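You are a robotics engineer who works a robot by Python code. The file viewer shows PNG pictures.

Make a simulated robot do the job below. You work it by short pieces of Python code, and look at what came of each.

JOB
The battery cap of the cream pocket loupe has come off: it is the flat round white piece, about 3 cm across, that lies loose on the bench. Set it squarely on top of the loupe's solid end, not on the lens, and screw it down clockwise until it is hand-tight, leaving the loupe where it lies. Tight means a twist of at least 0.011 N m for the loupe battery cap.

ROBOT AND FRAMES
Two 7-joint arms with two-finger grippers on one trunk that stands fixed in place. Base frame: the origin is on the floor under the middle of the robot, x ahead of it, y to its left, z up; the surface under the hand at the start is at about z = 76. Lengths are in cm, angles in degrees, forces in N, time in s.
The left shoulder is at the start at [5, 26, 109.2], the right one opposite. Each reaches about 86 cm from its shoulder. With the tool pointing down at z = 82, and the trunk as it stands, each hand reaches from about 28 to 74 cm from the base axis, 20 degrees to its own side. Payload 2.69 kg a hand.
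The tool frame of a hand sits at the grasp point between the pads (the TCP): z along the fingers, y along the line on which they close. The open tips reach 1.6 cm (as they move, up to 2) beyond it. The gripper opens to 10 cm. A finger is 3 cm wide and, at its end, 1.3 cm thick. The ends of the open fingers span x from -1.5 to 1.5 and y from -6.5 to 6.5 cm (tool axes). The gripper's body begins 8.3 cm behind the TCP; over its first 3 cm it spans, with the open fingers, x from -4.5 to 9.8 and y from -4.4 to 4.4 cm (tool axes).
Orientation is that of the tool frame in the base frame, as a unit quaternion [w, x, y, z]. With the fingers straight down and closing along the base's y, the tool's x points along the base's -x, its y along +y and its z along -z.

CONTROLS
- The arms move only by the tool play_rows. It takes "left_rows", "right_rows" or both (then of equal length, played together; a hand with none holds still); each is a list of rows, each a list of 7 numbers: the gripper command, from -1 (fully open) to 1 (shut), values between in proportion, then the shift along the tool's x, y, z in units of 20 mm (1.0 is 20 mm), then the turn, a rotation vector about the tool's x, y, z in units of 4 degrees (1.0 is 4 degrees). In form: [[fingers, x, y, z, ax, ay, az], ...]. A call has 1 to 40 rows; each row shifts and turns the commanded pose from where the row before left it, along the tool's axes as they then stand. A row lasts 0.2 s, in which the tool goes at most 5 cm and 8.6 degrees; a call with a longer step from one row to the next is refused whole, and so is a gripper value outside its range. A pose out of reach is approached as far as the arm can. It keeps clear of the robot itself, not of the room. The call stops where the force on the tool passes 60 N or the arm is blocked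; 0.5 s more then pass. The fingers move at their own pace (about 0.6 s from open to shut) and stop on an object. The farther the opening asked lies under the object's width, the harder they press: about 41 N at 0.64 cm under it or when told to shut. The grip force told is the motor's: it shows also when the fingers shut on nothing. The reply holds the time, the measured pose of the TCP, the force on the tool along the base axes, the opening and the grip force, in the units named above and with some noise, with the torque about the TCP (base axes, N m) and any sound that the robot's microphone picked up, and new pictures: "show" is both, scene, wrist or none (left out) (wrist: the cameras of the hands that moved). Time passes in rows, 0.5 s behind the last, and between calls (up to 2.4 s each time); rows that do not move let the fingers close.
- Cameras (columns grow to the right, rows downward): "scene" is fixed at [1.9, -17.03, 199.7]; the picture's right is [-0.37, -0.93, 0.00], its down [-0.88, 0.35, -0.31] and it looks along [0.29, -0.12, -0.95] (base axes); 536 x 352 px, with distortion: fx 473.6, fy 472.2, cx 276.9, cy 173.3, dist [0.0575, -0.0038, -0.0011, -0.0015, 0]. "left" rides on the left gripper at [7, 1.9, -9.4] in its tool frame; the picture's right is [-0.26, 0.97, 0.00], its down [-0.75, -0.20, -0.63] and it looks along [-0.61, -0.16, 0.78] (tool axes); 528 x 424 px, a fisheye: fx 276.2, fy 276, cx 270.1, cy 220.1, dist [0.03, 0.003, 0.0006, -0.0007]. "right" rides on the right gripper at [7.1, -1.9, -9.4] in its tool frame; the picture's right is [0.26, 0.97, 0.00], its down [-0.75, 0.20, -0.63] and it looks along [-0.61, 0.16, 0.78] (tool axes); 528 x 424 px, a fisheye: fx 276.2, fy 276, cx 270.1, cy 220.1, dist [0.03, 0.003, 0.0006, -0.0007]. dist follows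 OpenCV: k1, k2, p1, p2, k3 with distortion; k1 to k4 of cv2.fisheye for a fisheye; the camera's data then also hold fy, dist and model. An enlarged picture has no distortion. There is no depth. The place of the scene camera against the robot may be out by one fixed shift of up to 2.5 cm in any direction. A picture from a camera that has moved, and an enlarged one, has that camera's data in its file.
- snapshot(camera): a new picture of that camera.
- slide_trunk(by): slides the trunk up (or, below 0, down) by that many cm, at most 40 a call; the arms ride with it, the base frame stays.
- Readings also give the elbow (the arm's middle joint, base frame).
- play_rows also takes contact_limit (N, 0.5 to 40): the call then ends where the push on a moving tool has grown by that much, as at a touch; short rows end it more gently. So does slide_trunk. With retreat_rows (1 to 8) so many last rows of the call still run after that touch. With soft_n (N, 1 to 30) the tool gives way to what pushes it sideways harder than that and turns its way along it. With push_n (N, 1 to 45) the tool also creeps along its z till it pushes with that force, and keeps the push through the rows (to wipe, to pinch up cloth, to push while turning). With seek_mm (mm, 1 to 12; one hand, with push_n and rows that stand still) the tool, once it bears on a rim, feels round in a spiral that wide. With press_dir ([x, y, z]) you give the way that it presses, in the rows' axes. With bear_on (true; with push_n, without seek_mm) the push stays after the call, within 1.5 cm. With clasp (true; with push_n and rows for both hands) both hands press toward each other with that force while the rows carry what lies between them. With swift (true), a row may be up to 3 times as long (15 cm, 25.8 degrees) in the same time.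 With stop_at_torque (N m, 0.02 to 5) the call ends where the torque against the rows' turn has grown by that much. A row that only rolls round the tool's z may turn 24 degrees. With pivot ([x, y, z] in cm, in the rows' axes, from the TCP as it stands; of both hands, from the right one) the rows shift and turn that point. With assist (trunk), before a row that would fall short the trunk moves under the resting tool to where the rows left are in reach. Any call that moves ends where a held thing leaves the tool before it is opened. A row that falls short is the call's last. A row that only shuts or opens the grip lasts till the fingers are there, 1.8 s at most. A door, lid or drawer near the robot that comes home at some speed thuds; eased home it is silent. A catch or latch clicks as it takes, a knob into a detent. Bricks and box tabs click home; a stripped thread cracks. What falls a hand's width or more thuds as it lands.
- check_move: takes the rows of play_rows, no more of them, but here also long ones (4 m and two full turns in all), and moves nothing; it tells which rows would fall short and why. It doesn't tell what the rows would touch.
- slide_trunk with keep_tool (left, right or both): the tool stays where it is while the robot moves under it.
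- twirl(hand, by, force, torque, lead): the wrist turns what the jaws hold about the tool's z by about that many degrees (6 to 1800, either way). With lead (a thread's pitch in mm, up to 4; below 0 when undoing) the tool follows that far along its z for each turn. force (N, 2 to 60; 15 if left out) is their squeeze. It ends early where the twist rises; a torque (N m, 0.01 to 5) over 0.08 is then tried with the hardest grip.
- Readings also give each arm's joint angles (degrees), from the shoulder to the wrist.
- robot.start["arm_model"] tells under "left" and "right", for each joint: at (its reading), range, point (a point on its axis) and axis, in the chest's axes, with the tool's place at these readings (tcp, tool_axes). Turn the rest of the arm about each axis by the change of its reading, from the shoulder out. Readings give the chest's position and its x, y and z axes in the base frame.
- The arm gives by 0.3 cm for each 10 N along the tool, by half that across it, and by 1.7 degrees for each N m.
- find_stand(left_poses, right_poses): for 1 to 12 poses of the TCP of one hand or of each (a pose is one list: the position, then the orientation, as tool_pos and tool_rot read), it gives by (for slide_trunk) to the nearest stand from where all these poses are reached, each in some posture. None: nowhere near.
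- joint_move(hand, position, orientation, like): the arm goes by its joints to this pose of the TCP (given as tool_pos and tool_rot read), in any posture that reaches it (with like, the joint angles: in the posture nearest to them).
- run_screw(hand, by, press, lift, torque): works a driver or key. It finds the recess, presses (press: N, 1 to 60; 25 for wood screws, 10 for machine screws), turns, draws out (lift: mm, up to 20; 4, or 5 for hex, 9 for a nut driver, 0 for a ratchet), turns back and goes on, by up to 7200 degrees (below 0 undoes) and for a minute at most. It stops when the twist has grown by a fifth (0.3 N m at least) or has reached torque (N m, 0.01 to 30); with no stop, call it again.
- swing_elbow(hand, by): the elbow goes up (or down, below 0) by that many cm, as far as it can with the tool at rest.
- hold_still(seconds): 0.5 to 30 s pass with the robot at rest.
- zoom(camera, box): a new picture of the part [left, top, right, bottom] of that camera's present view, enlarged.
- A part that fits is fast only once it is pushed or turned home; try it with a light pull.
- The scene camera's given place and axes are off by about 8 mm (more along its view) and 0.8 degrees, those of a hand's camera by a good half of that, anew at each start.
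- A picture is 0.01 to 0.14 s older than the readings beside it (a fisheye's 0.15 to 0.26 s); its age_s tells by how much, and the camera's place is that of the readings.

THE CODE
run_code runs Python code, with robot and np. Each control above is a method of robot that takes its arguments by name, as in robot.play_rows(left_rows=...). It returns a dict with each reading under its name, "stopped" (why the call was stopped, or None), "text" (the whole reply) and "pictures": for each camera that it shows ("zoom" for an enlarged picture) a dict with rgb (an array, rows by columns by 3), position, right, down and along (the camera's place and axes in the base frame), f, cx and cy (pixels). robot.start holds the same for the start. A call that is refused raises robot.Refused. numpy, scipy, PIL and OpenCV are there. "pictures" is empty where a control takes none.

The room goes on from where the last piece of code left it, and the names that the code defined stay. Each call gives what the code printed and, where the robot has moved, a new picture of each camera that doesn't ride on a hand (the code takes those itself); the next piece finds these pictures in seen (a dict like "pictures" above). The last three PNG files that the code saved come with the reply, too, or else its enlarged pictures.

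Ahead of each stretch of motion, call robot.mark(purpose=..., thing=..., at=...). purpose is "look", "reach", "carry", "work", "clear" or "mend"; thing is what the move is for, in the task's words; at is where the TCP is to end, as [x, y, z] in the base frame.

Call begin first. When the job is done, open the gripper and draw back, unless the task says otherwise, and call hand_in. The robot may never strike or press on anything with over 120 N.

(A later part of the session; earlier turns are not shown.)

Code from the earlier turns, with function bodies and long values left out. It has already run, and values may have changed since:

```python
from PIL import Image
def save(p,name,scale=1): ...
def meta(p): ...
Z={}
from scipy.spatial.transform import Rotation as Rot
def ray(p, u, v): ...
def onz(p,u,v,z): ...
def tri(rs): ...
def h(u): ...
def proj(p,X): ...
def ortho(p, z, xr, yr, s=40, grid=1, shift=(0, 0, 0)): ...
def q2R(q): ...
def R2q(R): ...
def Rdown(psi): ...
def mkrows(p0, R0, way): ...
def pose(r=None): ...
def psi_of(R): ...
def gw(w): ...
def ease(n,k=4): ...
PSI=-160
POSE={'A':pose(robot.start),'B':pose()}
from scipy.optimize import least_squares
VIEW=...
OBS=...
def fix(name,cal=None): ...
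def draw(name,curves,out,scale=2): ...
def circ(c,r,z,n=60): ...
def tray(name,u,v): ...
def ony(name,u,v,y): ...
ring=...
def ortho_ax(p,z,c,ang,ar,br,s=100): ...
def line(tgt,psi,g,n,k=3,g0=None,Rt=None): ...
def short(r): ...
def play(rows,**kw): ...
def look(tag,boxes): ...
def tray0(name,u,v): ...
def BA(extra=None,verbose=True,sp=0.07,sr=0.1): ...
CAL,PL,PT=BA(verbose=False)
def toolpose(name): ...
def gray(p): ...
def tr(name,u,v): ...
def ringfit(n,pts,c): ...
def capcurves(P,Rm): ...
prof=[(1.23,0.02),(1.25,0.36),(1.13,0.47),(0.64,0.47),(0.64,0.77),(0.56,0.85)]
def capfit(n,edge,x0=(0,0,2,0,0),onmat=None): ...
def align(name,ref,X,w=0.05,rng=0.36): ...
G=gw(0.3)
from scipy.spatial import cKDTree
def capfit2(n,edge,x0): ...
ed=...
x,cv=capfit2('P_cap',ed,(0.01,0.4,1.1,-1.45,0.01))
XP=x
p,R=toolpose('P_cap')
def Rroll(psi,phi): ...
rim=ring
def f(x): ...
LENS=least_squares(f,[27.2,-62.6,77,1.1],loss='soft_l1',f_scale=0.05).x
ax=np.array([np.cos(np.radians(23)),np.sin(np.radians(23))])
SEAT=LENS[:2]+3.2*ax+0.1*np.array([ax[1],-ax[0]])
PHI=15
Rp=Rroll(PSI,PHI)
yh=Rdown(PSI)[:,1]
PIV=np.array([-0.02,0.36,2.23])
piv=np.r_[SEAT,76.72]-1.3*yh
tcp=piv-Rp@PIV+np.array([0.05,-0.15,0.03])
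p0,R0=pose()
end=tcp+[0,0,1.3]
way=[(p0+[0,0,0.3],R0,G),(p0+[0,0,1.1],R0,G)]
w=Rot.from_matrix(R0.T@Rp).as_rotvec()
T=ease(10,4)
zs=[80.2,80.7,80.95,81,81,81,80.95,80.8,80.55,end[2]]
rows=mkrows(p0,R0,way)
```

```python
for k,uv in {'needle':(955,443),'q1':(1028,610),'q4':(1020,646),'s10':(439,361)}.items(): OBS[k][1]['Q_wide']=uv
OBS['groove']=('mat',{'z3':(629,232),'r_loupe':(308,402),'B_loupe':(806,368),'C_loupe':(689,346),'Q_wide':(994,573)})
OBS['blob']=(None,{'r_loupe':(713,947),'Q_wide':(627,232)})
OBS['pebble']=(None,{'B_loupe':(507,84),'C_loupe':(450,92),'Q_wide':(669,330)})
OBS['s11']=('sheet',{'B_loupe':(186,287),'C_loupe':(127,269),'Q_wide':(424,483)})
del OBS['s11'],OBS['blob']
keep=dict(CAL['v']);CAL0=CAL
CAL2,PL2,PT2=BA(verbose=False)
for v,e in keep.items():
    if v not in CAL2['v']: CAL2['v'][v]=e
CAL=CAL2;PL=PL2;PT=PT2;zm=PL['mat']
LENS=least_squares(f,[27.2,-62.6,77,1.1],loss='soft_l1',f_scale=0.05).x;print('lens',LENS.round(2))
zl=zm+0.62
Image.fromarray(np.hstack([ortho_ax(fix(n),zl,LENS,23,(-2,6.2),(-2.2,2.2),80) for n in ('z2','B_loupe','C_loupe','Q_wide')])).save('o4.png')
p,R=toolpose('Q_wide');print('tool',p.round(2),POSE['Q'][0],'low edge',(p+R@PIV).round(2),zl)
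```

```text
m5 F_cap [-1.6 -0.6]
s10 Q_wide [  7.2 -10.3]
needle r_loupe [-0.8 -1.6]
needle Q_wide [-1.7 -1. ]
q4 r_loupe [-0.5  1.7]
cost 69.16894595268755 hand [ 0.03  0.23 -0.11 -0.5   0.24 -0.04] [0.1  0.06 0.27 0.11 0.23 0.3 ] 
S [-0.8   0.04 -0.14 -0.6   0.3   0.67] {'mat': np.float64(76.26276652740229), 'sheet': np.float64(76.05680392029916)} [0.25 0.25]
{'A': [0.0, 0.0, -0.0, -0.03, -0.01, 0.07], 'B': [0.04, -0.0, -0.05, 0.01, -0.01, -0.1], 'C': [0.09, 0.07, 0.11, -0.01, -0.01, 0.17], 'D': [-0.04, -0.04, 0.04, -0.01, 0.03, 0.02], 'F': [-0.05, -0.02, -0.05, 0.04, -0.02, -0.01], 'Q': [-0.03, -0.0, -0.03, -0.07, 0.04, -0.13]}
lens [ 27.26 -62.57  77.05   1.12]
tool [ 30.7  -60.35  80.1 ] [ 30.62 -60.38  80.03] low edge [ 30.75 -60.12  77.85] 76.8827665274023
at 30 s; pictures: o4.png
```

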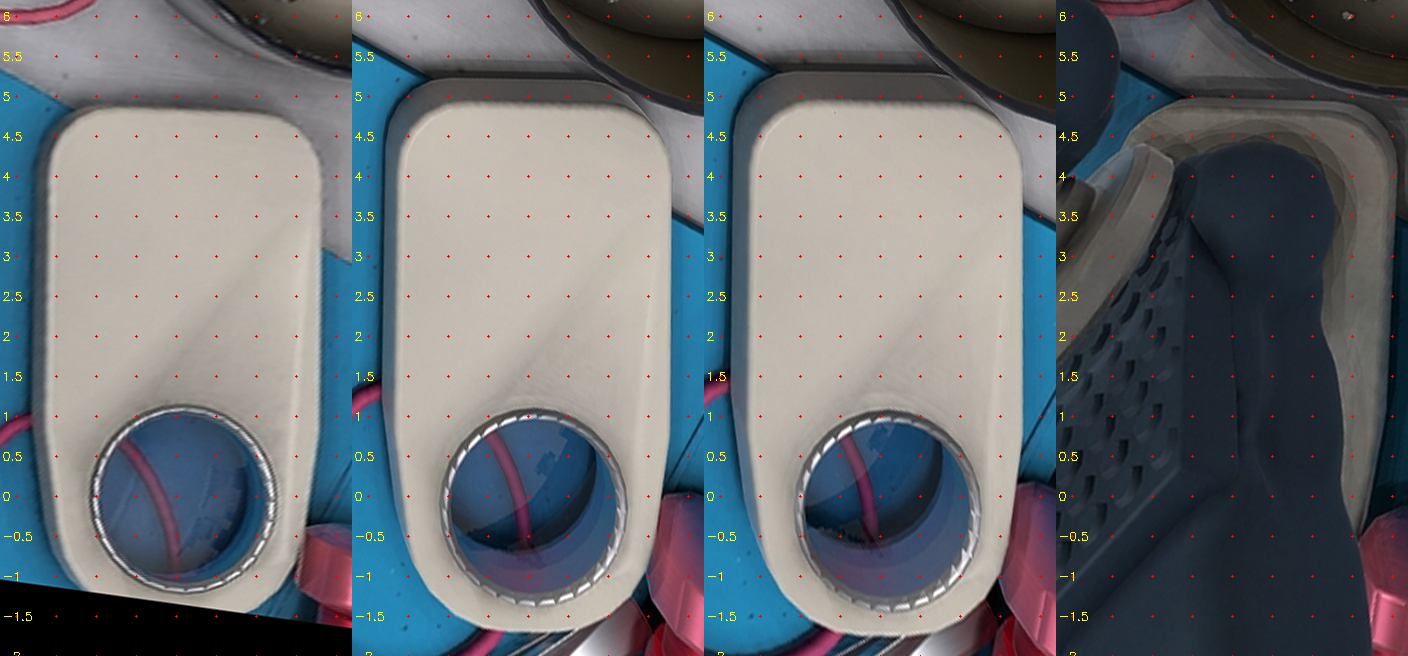

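```python
x,cv=capfit2('Q_cap',{0:[(590,237),(612,300),(616,400),(600,540),(560,670),(515,737)],1:[(540,232),(552,310),(548,430),(520,590),(480,690),(447,732)],2:[(520,270),(522,380),(495,540),(455,660),(452,335),(490,250),(400,630)],3:[(480,347),(485,450),(450,590)],4:[(443,345),(440,470),(395,597)],5:[(430,342),(430,440),(405,550),(364,540)]},XP)
low=cv[0][cv[0][:,2].argmin()];print('low edge',low.round(2))
SEAT=LENS[:2]+3.2*ax+0.1*np.array([ax[1],-ax[0]]);PSI2=-157
piv=np.r_[SEAT,zl]-1.3*Rdown(PSI2)[:,1];d=piv-low;print('seat',SEAT.round(2),'need',d.round(2))
p0,R0=pose();Rp=Rroll(PSI2,PHI)
dxy=np.array([d[0],d[1]+0.1,0])
w=Rot.from_matrix(R0.T@Rp).as_rotvec()
way=[(p0+dxy*t+[0,0,-dz],R0@Rot.from_rotvec(w*t).as_matrix(),G) for t,dz in [(0.5,0.25),(1,0.5),(1,0.7)]+[(1,0.7+0.1*i) for i in range(1,12)]]
r=play(mkrows(p0,R0,way),contact_limit=2.0)
look('R',{'cap':[215,155,325,265],'wide':[170,80,370,280]})
```

```text
Q_cap in tool [-0.07  0.49  0.91] [-86.    0.1] rms px 3.98
low edge [ 30.68 -60.15  77.94]
seat [ 30.24 -61.41] need [ 0.07 -0.06 -1.06]
{'stopped': "stopped in row 9 (right hand): the force on the tool changed by as much as was asked; the commanded pose now lies on the row's line, as far along as the tool got", 'clock': 32.5, 'right_tool_pos': [30.65, -60.45, 79.14], 'right_tool_rot': [-0.127, 0.972, -0.196, 0.028], 'right_force': [-0.3, -0.1, 1.3], 'right_ft_torque': [0.0, 0.0, -0.01], 'right_gripper_width': 0.87, 'right_finger_force': 31.6, 'right_joint angles': [105.3, 106.1, -117.7, 95.1, 99.7, -74.1, -170.4], 'right_elbow': [-2.01, -58.06, 105.82], "right joints allow a turn about the tool's z of": [340.0, 0.0]}
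["right joints allow a turn about the tool's z of: [340.0, 0.0]", "stopped in row 9 (right hand): the force on the tool changed by as much as was asked; the commanded pose now lies on the row's line, as far along as the tool got"]
at 32 s; pictures: scene, R_cap.png, R_wide.png
```

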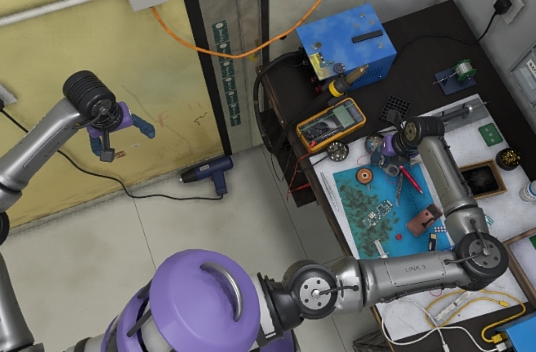

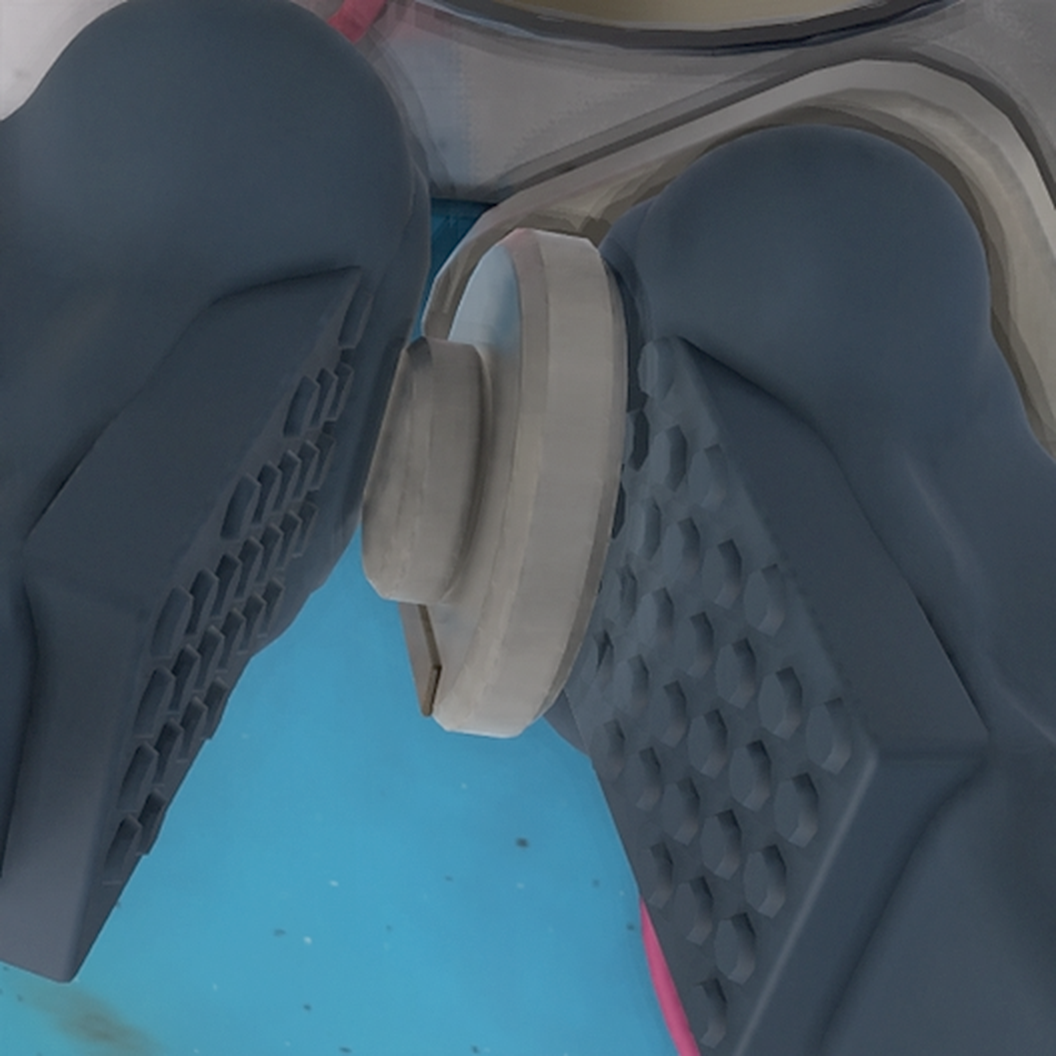

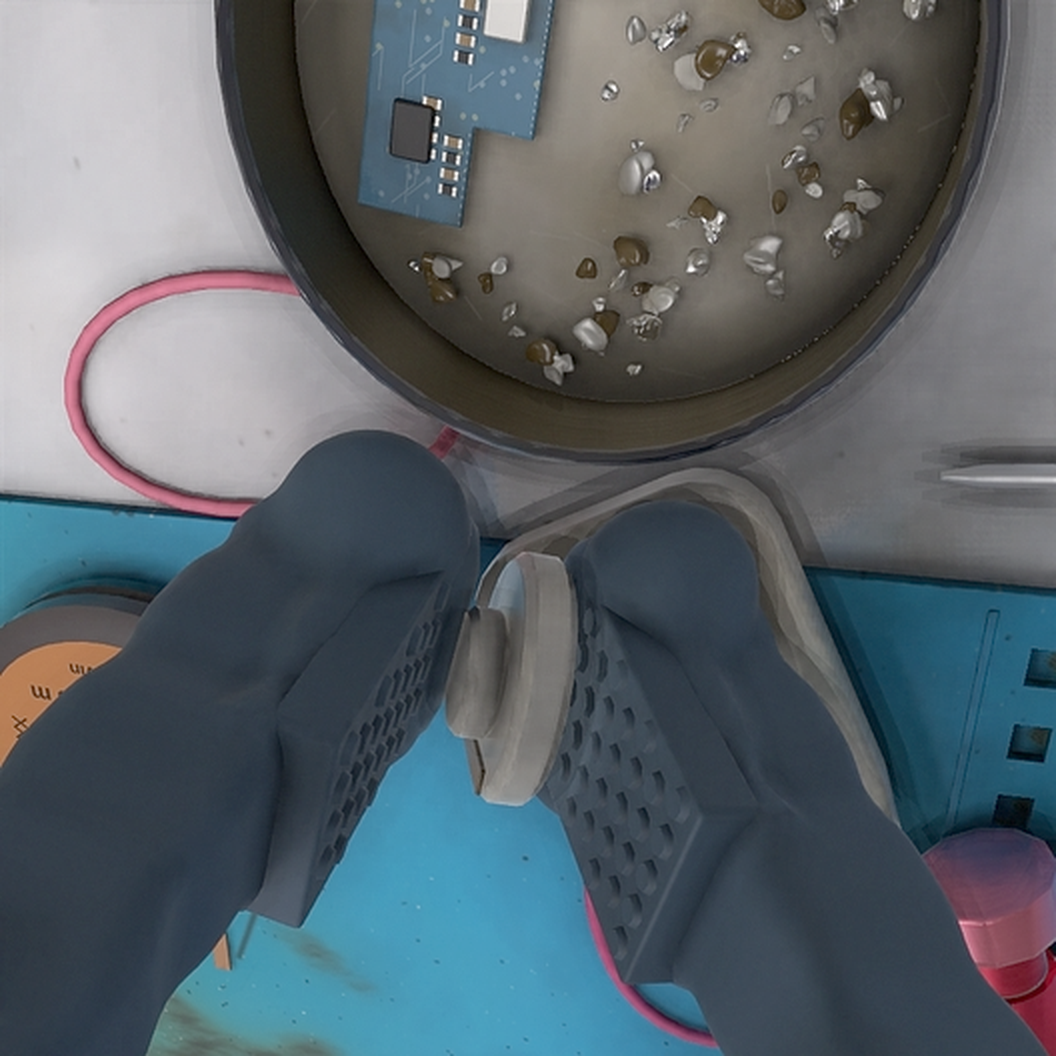

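```python
del OBS['s10'][1]['Q_wide']
def locate(name,pts,sr=0.1):
    v=VIEW[name];cal={'hand':CAL['hand'],'S':CAL['S'],'v':{}}
    def f(x):
        cal['v'][v]=x;p=fix(name,cal)
        return np.r_[np.ravel([proj(p,PT[k])[0]-[h(u),h(w)] for k,(u,w) in pts.items()]),x[:3]/0.1,x[3:]/sr]
    s=least_squares(f,np.zeros(6),loss='soft_l1');CAL['v'][v]=s.x;print(name,s.x.round(2),np.round(s.fun[:-6],1))
locate('R_wide',{'needle':(941,476),'q1':(1032,647),'q4':(1024,683),'groove':(993,611),'pebble':(633,369)})
p,R=toolpose('R_wide');PIV=np.array([-0.07,0.38,2.14])
low=p+R@PIV;print('tool',p.round(2),'low',low.round(2),'lands at',(low+1.3*Rdown(PSI2)[:,1]).round(2),'seat',SEAT.round(2))
def reach(w): return np.interp(w,[0.8,1.3,2.1,3.03,3.6,4.2],[2.03,2.12,2.21,2.29,2.34,2.37])-0.1
def lowest(p,R,w,sg):
    c=p+R@np.array([0,sg*(w/2+0.7),reach(w)-0.7]);return c[2]-0.7
print('finger lows',lowest(p,R,0.87,1),lowest(p,R,0.87,-1),zl)
Image.fromarray(np.hstack([ortho_ax(fix(n),zl,LENS,23,(-2,6.2),(-2.2,2.2),100) for n in ('C_loupe','Q_wide','R_wide')])).save('o4.png')
```

```text
R_wide [ 0.11 -0.16 -0.05 -0.03 -0.   -0.03] [-0.3 -1.4 -0.5  0.8 -0.   1.3 -0.  -0.2  2.7 -0.5]
tool [ 30.82 -60.4   79.18] low [ 30.84 -60.2   77.02] lands at [ 30.33 -61.4   77.02] seat [ 30.24 -61.41]
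finger lows 76.99092278427874 77.57774463134886 76.8827665274023
at 32 s; pictures: o4.png
```

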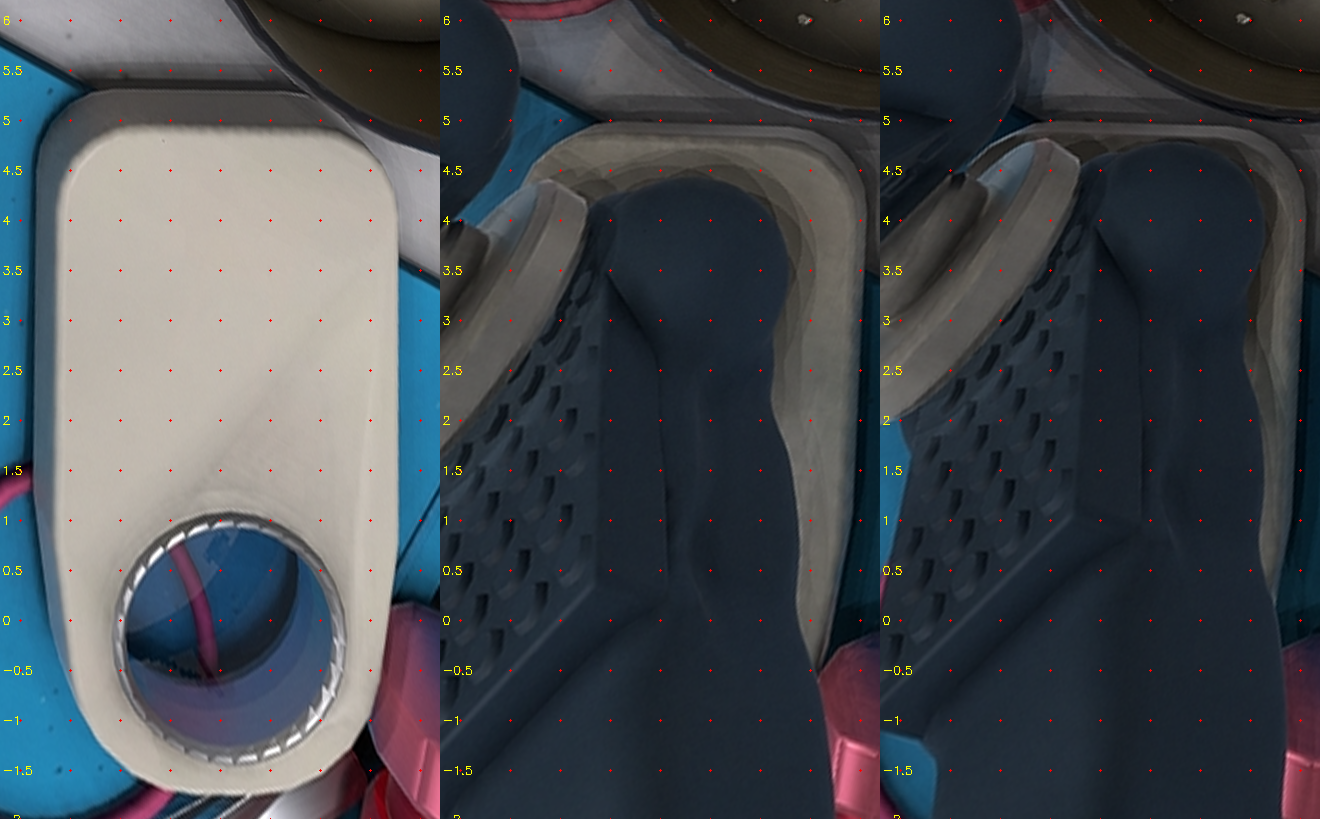

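```python
p0,R0=pose();yh=Rdown(PSI2)[:,1];xh=Rdown(PSI2)[:,0]
zc0=lowest(p0,R0,0.87,1)
def leftin(R,w): return R@np.array([0,-w/2,reach(w)-0.7])
L0=p0+leftin(R0,0.87)
ws=[1.0,1.35,1.75,2.15,2.55,2.95,3.35,3.6];phis=[15,14,12,9.5,7,4.5,2,0];cl=[0.08,0.12,0.15,0.15,0.15,0.17,0.2,0.2]
gs=[1.3,1.65,2.0,2.4,2.8,3.2,3.6,3.6]
way=[]
for w_,ph,c_,g_ in zip(ws,phis,cl,gs):
    R=Rroll(PSI2,ph);q=L0-leftin(R,w_);q[2]+=zc0+c_-lowest(q,R,w_,1)
    way.append((q,R,gw(g_)));print(q.round(2))
rows=mkrows(p0,R0,way)+[[gw(3.6),0,0,0,0,0,0]]*2
print(robot.check_move(right_rows=rows)['text'])
r=play(rows)
look('T',{'cap':[215,155,325,265],'wide':[170,80,370,280]})
```

```text
[ 30.63 -60.52  79.26]
[ 30.56 -60.67  79.39]
[ 30.5  -60.82  79.46]
[ 30.44 -60.96  79.48]
[ 30.38 -61.1   79.48]
[ 30.32 -61.23  79.47]
[ 30.27 -61.36  79.45]
[ 30.24 -61.43  79.39]
every row is in reach
{'stopped': None, 'clock': 34.5, 'right_tool_pos': [30.29, -61.43, 79.51], 'right_tool_rot': [-0.001, 0.98, -0.2, 0.0], 'right_force': [-0.7, -0.6, -0.4], 'right_mean force': [-0.71, -0.12, -0.03], 'right_ft_torque': [-0.01, 0.05, 0.02], 'right_gripper_width': 3.56, 'right_finger_force': 0.0, 'right_joint angles': [101.2, 103.8, -114.1, 101.0, 84.9, -77.7, -158.6], 'right_elbow': [-0.94, -58.62, 106.92], "right joints allow a turn about the tool's z of": [330.0, -10.0]}
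["right joints allow a turn about the tool's z of: [330.0, -10.0]"]
at 35 s; pictures: scene, T_cap.png, T_wide.png
```

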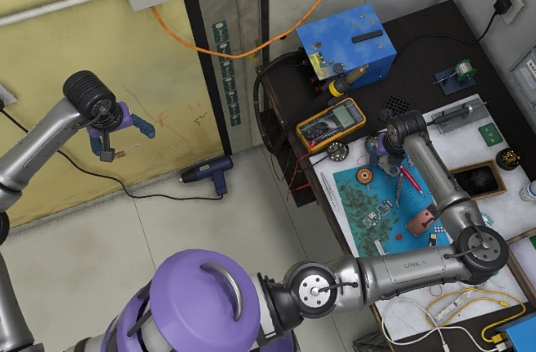

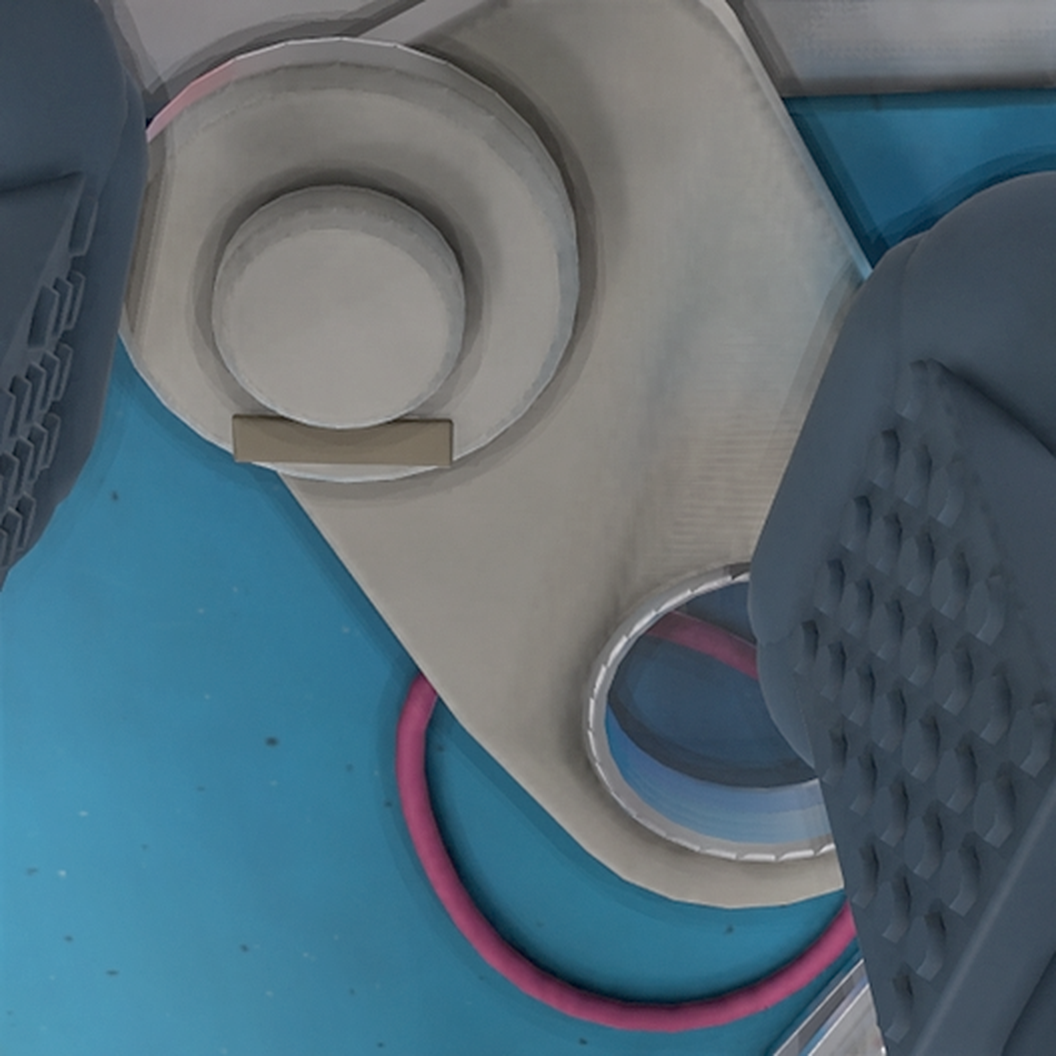

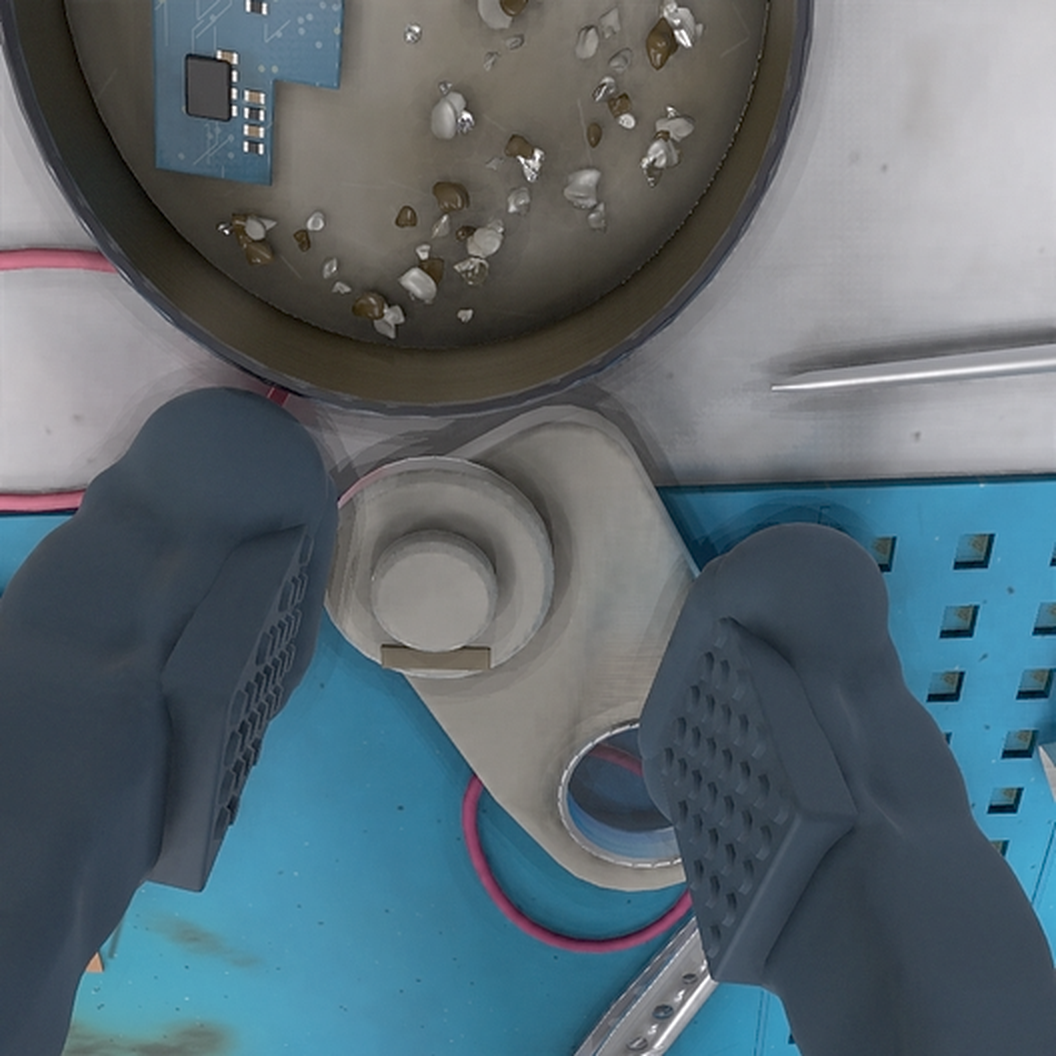

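```python
locate('T_wide',{'needle':(772,387),'s9':(917,436),'s10':(80,369),'pebble':(465,315),'groove':(826,509)})
prof=[(1.245,0.09),(1.245,0.38),(1.13,0.48),(0.64,0.48),(0.64,0.78),(0.56,0.86)]
x,cv=capfit('T_cap',{0:[(330,37),(200,85),(440,58),(540,140)],1:[(330,62),(579,270),(540,390),(350,483),(160,405),(500,120)],2:[(330,88),(558,270)],3:[(340,184),(255,210),(425,215)],4:[(213,310),(465,305),(340,428)],5:[(225,325),(450,325),(338,229)]},(0,-0.7,2.4,0.,0))
draw('T_cap',cv,'d2.png')
def ab(P): d=np.asarray(P)[...,:2]-LENS[:2];return np.stack([d@ax,d@np.array([-ax[1],ax[0]])],-1)
C=cv[0].mean(0);print('cap',C.round(2),'ab',ab(C).round(2),'bottom z',(C[2]-0.09).round(2),zl)
p,R=toolpose('T_cap');print('tool',p.round(2),'seat in tool',(R.T@(np.r_[SEAT,zl]-p)).round(2),'finger lows',lowest(p,R,3.56,-1),lowest(p,R,3.56,1))
Image.fromarray(np.hstack([ortho_ax(fix(n),zl,LENS,23,(-2,6.2),(-2.2,2.8),100) for n in ('z2','T_wide')])).save('o4.png')
```

```text
T_wide [ 0.05 -0.11 -0.32 -0.06 -0.01 -0.06] [-0.8  0.5  0.3  0.2 74.3 -7.3 -0.4 -0.6 -0.1  1.3]
T_cap in tool [ 0.04 -0.67  2.54] [ 0.3 -3.2] rms 0.011 base [ 30.68 -60.73  76.64]
[ 0.05 -1.92  2.45] [0.05 0.57 2.46]
[ 0.06 -1.92  2.16] [0.06 0.57 2.17]
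cap [ 30.68 -60.74  76.73] ab [3.87 0.35] bottom z 76.64 76.8827665274023
tool [ 30.38 -61.34  79.18] seat in tool [-0.09  0.12  2.3 ] finger lows 76.9444881779222 76.94871564480775
at 35 s; pictures: d2.png, o4.png
```

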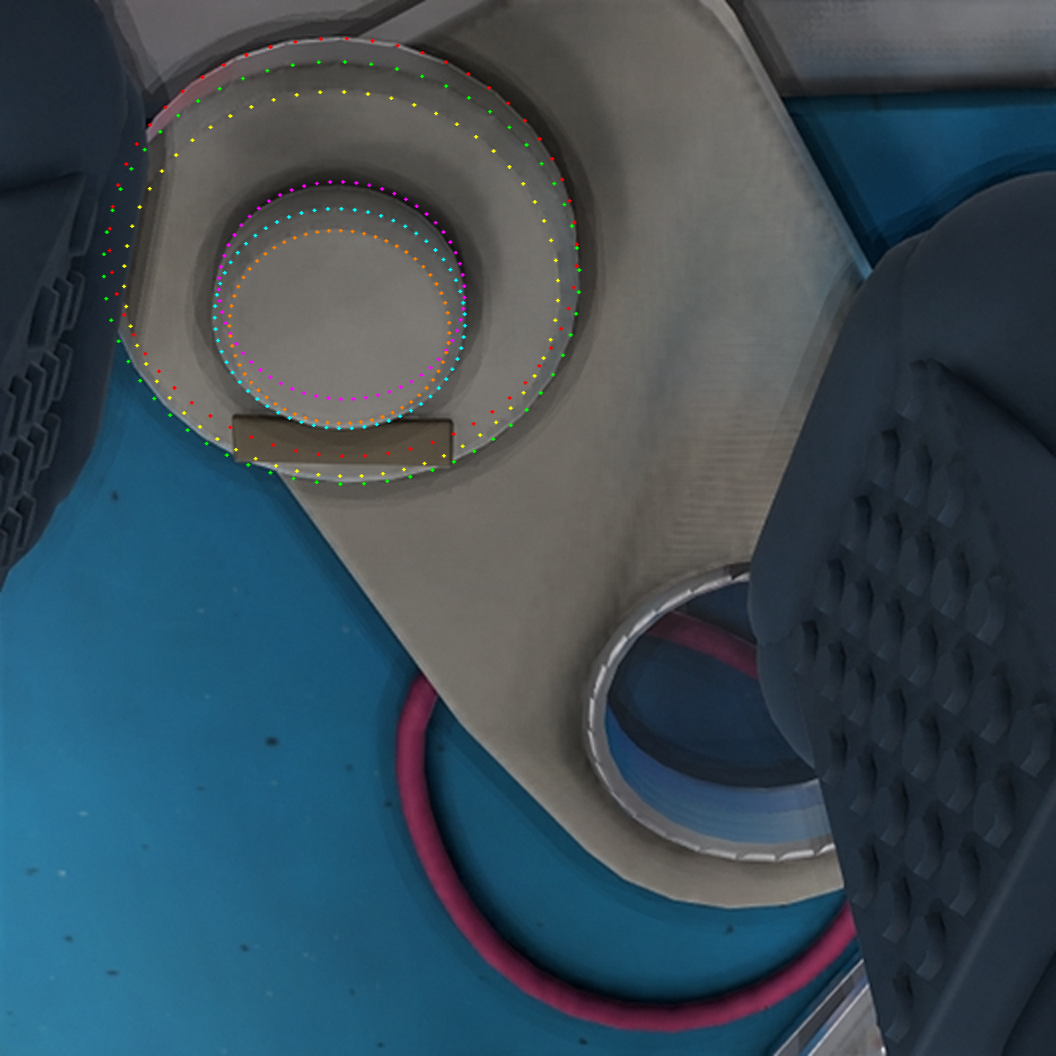

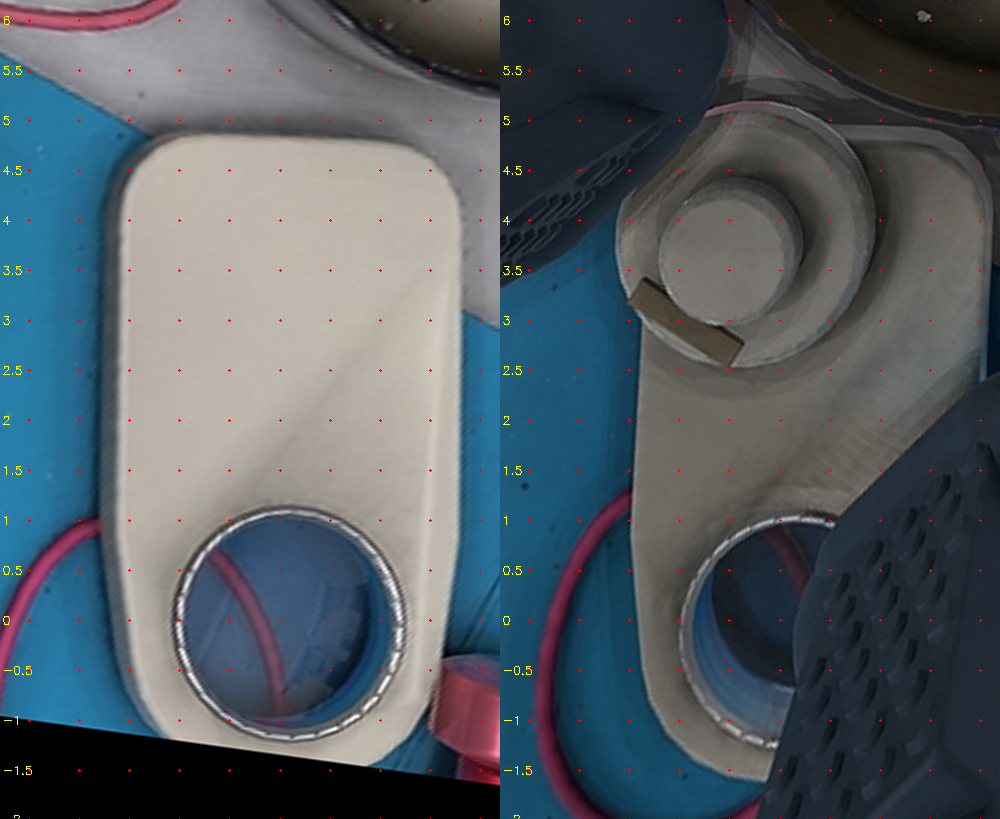

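```python
locate('T_wide',{'needle':(772,387),'s9':(917,436),'pebble':(465,315),'groove':(826,509)})
x,cv=capfit('T_cap',{0:[(330,37),(200,85),(440,58),(540,140)],1:[(330,62),(579,270),(540,390),(350,483),(160,405),(500,120)],2:[(330,88),(558,270)],3:[(340,184),(255,210),(425,215)],4:[(213,310),(465,305),(340,428)],5:[(225,325),(450,325),(338,229)]},(0,-0.7,2.4,0.,0))
C=cv[0].mean(0);p,R=toolpose('T_cap');print('tool',p.round(2),'cap',C.round(2),ab(C).round(2))
for zz in (C[2]-0.09,C[2]+0.05):
    print('plane',zz)
    for nm,n,pts,dz in [('left','T_cap',[(280,477),(370,600),(455,718)],-0.03),('right','T_cap',[(742,30),(800,140),(862,270)],-0.08),('end','T_wide',[(487,452),(530,430)],-0.12),('endbottom','T_wide',[(445,452),(520,414)],-0.65),('ring','T_cap',[(594,720),(640,620),(735,571),(640,815),(750,855)],0.2)]:
        P=np.array([onz(fix(n),h(u),h(v),zz+dz) for u,v in pts]);print(nm,ab(P).round(2).tolist())
        if nm=='ring':
            q=ab(P);s_=least_squares(lambda x:np.hypot(q[:,0]-x[0],q[:,1]-x[1])-x[2],[0,0,1]);print('  ring',s_.x.round(2))
```

```text
T_wide [ 0.09 -0.09 -0.21 -0.02 -0.02 -0.02] [-0.5  0.2 -0.1 -0.2  1.3 -0.8 -0.2  0.6]
T_cap in tool [ 0.04 -0.68  2.54] [ 0.3 -3.2] rms 0.011 base [ 30.72 -60.71  76.76]
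[ 0.05 -1.92  2.45] [0.05 0.57 2.46]
[ 0.06 -1.92  2.16] [0.06 0.57 2.17]
tool [ 30.42 -61.32  79.3 ] cap [ 30.73 -60.72  76.84] [3.91 0.35]
plane 76.75490535343594
left [[2.84, 1.51], [1.81, 1.57], [0.76, 1.63]]
right [[3.89, -2.06], [3.18, -2.03], [2.3, -1.95]]
end [[4.67, -0.77], [4.65, -1.27]]
endbottom [[4.69, -0.24], [4.64, -1.15]]
ring [[0.47, 0.81], [1.0, 0.18], [1.03, -0.47], [-0.37, 0.96], [-1.04, 0.54]]
  ring [-0.12 -0.21  1.18]
plane 76.89490535343595
left [[2.92, 1.45], [1.9, 1.5], [0.86, 1.56]]
right [[3.96, -2.09], [3.25, -2.05], [2.38, -1.98]]
end [[4.73, -0.81], [4.71, -1.3]]
endbottom [[4.75, -0.28], [4.7, -1.18]]
ring [[0.58, 0.75], [1.1, 0.13], [1.13, -0.51], [-0.25, 0.9], [-0.91, 0.48]]
  ring [-0.01 -0.25  1.17]
at 35 s; pictures: none, as the robot has not moved
```

```python
pc,Rc=toolpose('T_cap');p0,R0=pose();off=p0-pc
PSI3=-149;Rs=Rroll(PSI3,-8);yh=Rdown(PSI3)[:,1];xh=Rdown(PSI3)[:,0]
w_=3.56;g=gw(3.6)
def bulbL(R): return R@np.array([0,-(w_/2+0.7),reach(w_)-0.7])
ztop=76.76
def tcp_for(capxy,gap,tipz,R):
    c=np.r_[capxy,0]-(1.125+0.7+gap)*yh-0.2*xh;c[2]=tipz+0.7
    return c-bulbL(R)+off
cap0=C[:2];cap1=cap0+0.98*yh[:2]
print(yh,cap1)
way=[(tcp_for(cap0,0.14,ztop+0.28,Rroll(-153,-4)),Rroll(-153,-4),g),(tcp_for(cap0,0.2,ztop+0.12,Rs),Rs,g),(tcp_for(cap0,0.12,ztop+0.07,Rs),Rs,g)]
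for t in (0.08,0.27,0.48,0.69,0.88,1.0): way.append((tcp_for(cap0+(cap1-cap0)*t,0,ztop+0.07,Rs),Rs,g))
for q in way: print(q[0].round(2))
rows=mkrows(p0,R0,way)+[[g,0,0,0,0,0,0]]
print(robot.check_move(right_rows=rows)['text'])
robot.mark(purpose='carry',thing='loupe battery cap',at=[float(v) for v in way[-1][0].round(1)])
r=play(rows,contact_limit=2.5)
look('U',{'cap':[205,140,325,260],'wide':[170,80,370,280]})
```

```text
[-0.51503807 -0.8571673   0.        ] [ 30.22153807 -61.55628669]
[ 30.36 -61.15  79.66]
[ 30.31 -60.91  79.66]
[ 30.27 -60.98  79.61]
[ 30.17 -61.15  79.61]
[ 30.07 -61.31  79.61]
[ 29.97 -61.48  79.61]
[ 29.86 -61.66  79.61]
[ 29.76 -61.82  79.61]
[ 29.7  -61.92  79.61]
every row is in reach
{'stopped': "stopped in row 7 (right hand): the force on the tool changed by as much as was asked; the commanded pose now lies on the row's line, as far along as the tool got", 'clock': 36.4, 'right_tool_pos': [30.08, -61.09, 79.67], 'right_tool_rot': [0.066, 0.962, -0.266, -0.02], 'right_force': [-0.1, 0.1, 2.2], 'right_ft_torque': [0.06, -0.02, 0.01], 'right_gripper_width': 3.56, 'right_finger_force': 0.7, 'right_joint angles': [99.0, 101.5, -113.0, 104.0, 78.3, -81.4, -144.4], 'right_elbow': [0.2, -58.83, 107.23], "right joints allow a turn about the tool's z of": [310.0, -20.0]}
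["right joints allow a turn about the tool's z of: [310.0, -20.0]", "stopped in row 7 (right hand): the force on the tool changed by as much as was asked; the commanded pose now lies on the row's line, as far along as the tool got"]
at 37 s; pictures: scene, U_cap.png, U_wide.png
```

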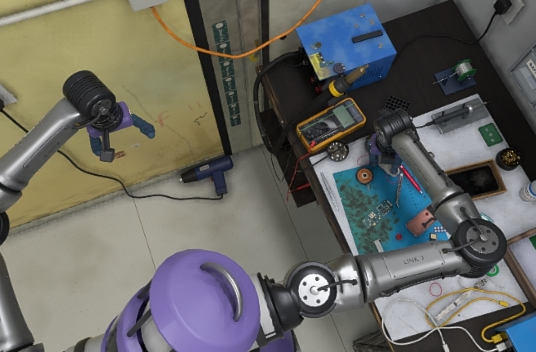

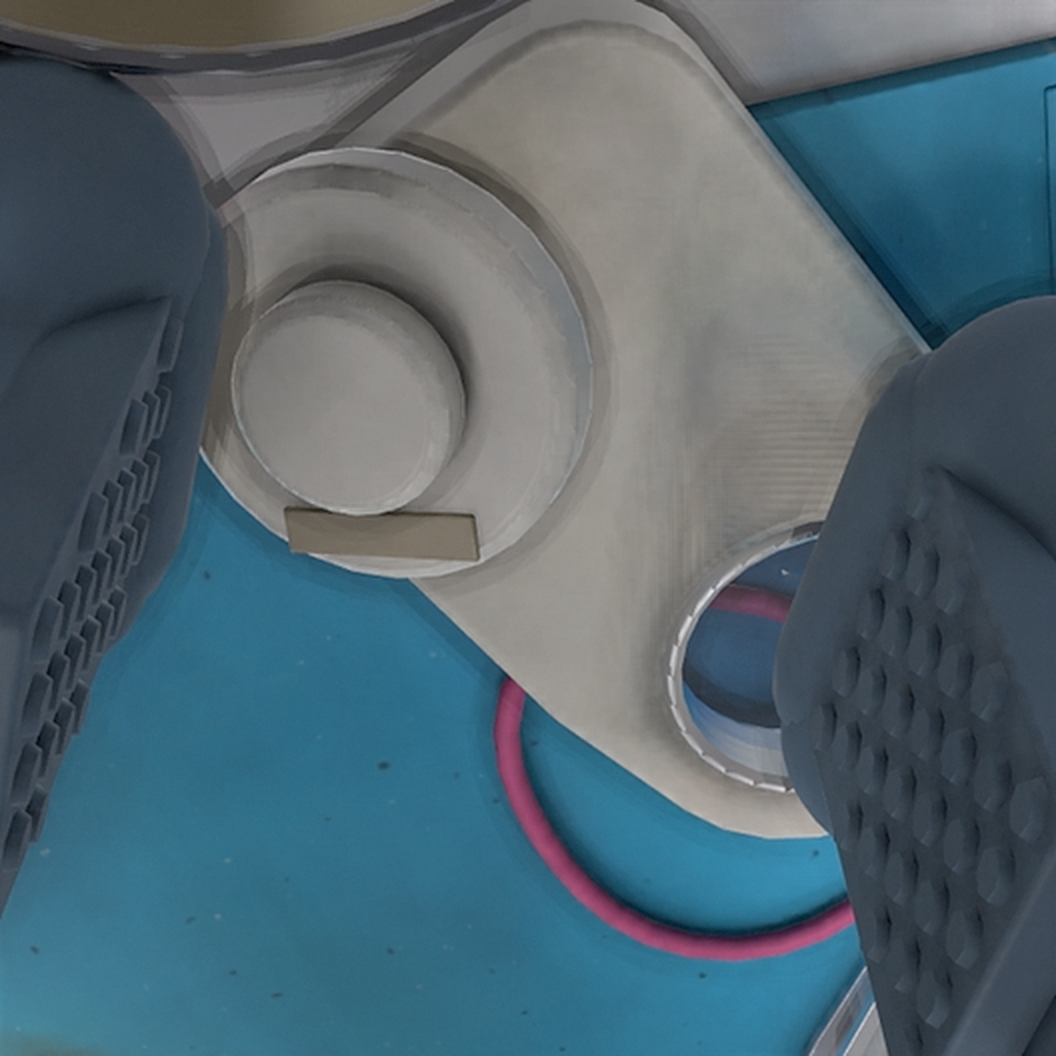

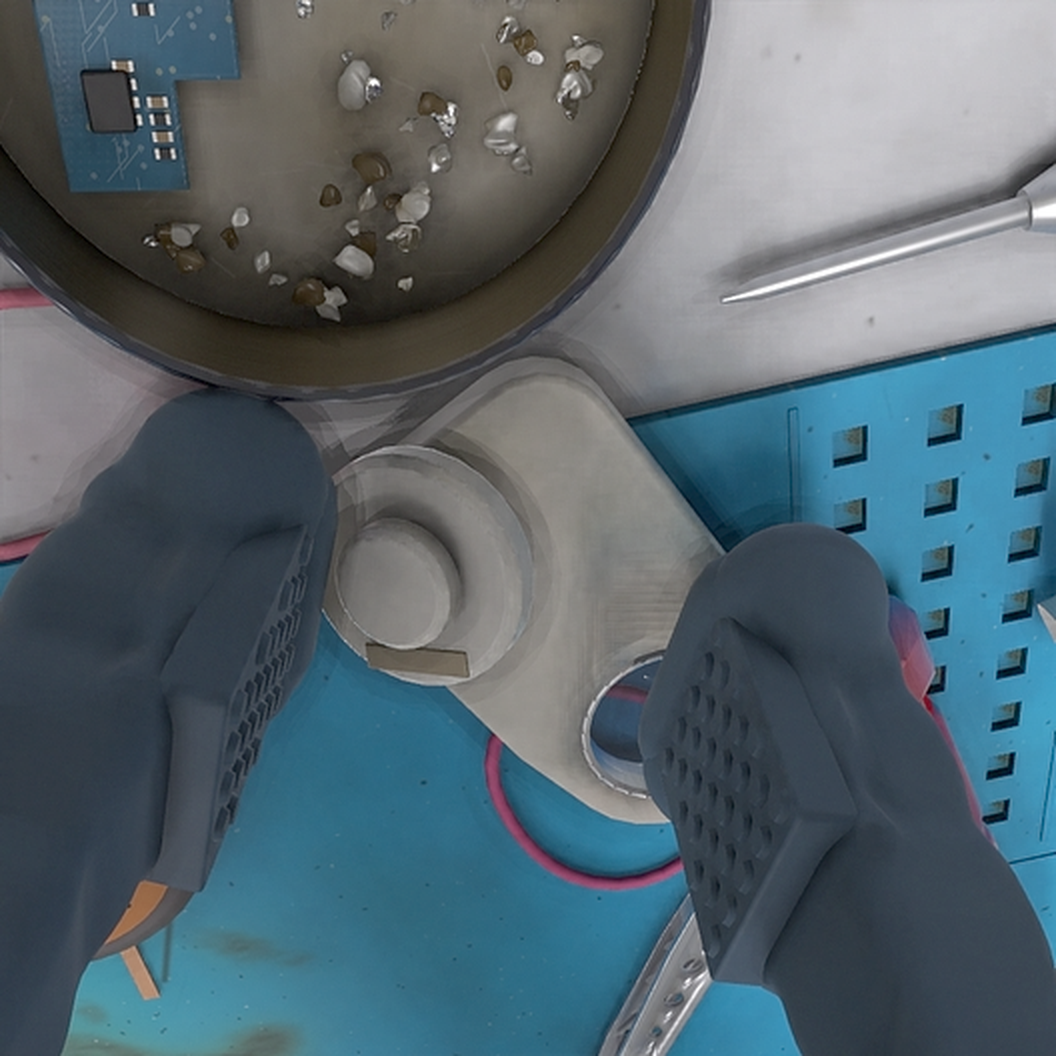

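```python
locate('U_wide',{'needle':(721,300),'s9':(870,321),'pebble':(405,284),'groove':(793,408),'q1':(832,431),'q2':(867,423),'q3':(866,459),'q4':(832,467)})
x,cv=capfit('U_cap',{0:[(350,148),(260,178),(450,175),(550,260),(592,360)],1:[(345,165),(460,200),(585,400),(540,510),(390,578),(270,530),(215,470)],2:[(340,190),(555,400)],3:[(340,280),(410,305),(466,395)],4:[(232,390),(345,515),(340,298)],5:[(243,405),(440,420),(338,318)]},(0,-0.7,2.4,-0.2,0))
draw('U_cap',cv,'d2.png')
p,R=toolpose('U_cap');C=cv[0].mean(0);print('tool',p.round(2),'cap',C.round(2),ab(C).round(2),'lowest',cv[0][:,2].min().round(2),'left low',lowest(p,R,3.56,-1).round(2))
for k in cv:
    t=(R.T@(k-p).T).T;j=t[:,1].argmin();print(t[j].round(2),k[j].round(2),ab(k[j]).round(2))
Image.fromarray(np.hstack([ortho_ax(fix(n),76.8,LENS,23,(-2,6.2),(-2.2,2.8),100) for n in ('T_wide','U_wide')])).save('o4.png')
```

```text
U_wide [ 0.1   0.03 -0.07 -0.   -0.   -0.05] [-0.5 -1.  -0.7 -1.1  1.9 -2.  -0.7  0.6 -0.   0.8 -0.5  0.9  0.5  0.3
  0.7  0.4]
U_cap in tool [ 0.22 -0.8   2.31] [-18.5  -2.7] rms 0.019 base [ 30.71 -60.74  77.25]
[ 0.22 -2.01  2.62] [0.24 0.35 1.83]
[ 0.23 -2.1   2.34] [0.25 0.26 1.55]
tool [ 30.28 -61.03  79.64] cap [ 30.74 -60.71  77.33] [3.93 0.36] lowest 76.77 left low 77.08
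[ 0.22 -2.01  2.62] [ 31.3  -59.74  76.77] [4.82 1.02]
[ 0.23 -2.1   2.34] [ 31.38 -59.64  77.03] [4.94 1.08]
[ 0.24 -2.02  2.21] [ 31.35 -59.69  77.17] [4.89 1.04]
[ 0.24 -1.56  2.06] [ 31.13 -60.07  77.39] [4.54 0.78]
[ 0.26 -1.65  1.77] [ 31.21 -59.97  77.66] [4.66 0.85]
[ 0.26 -1.6   1.67] [ 31.2  -60.    77.77] [4.63 0.82]
at 37 s; pictures: d2.png, o4.png
```

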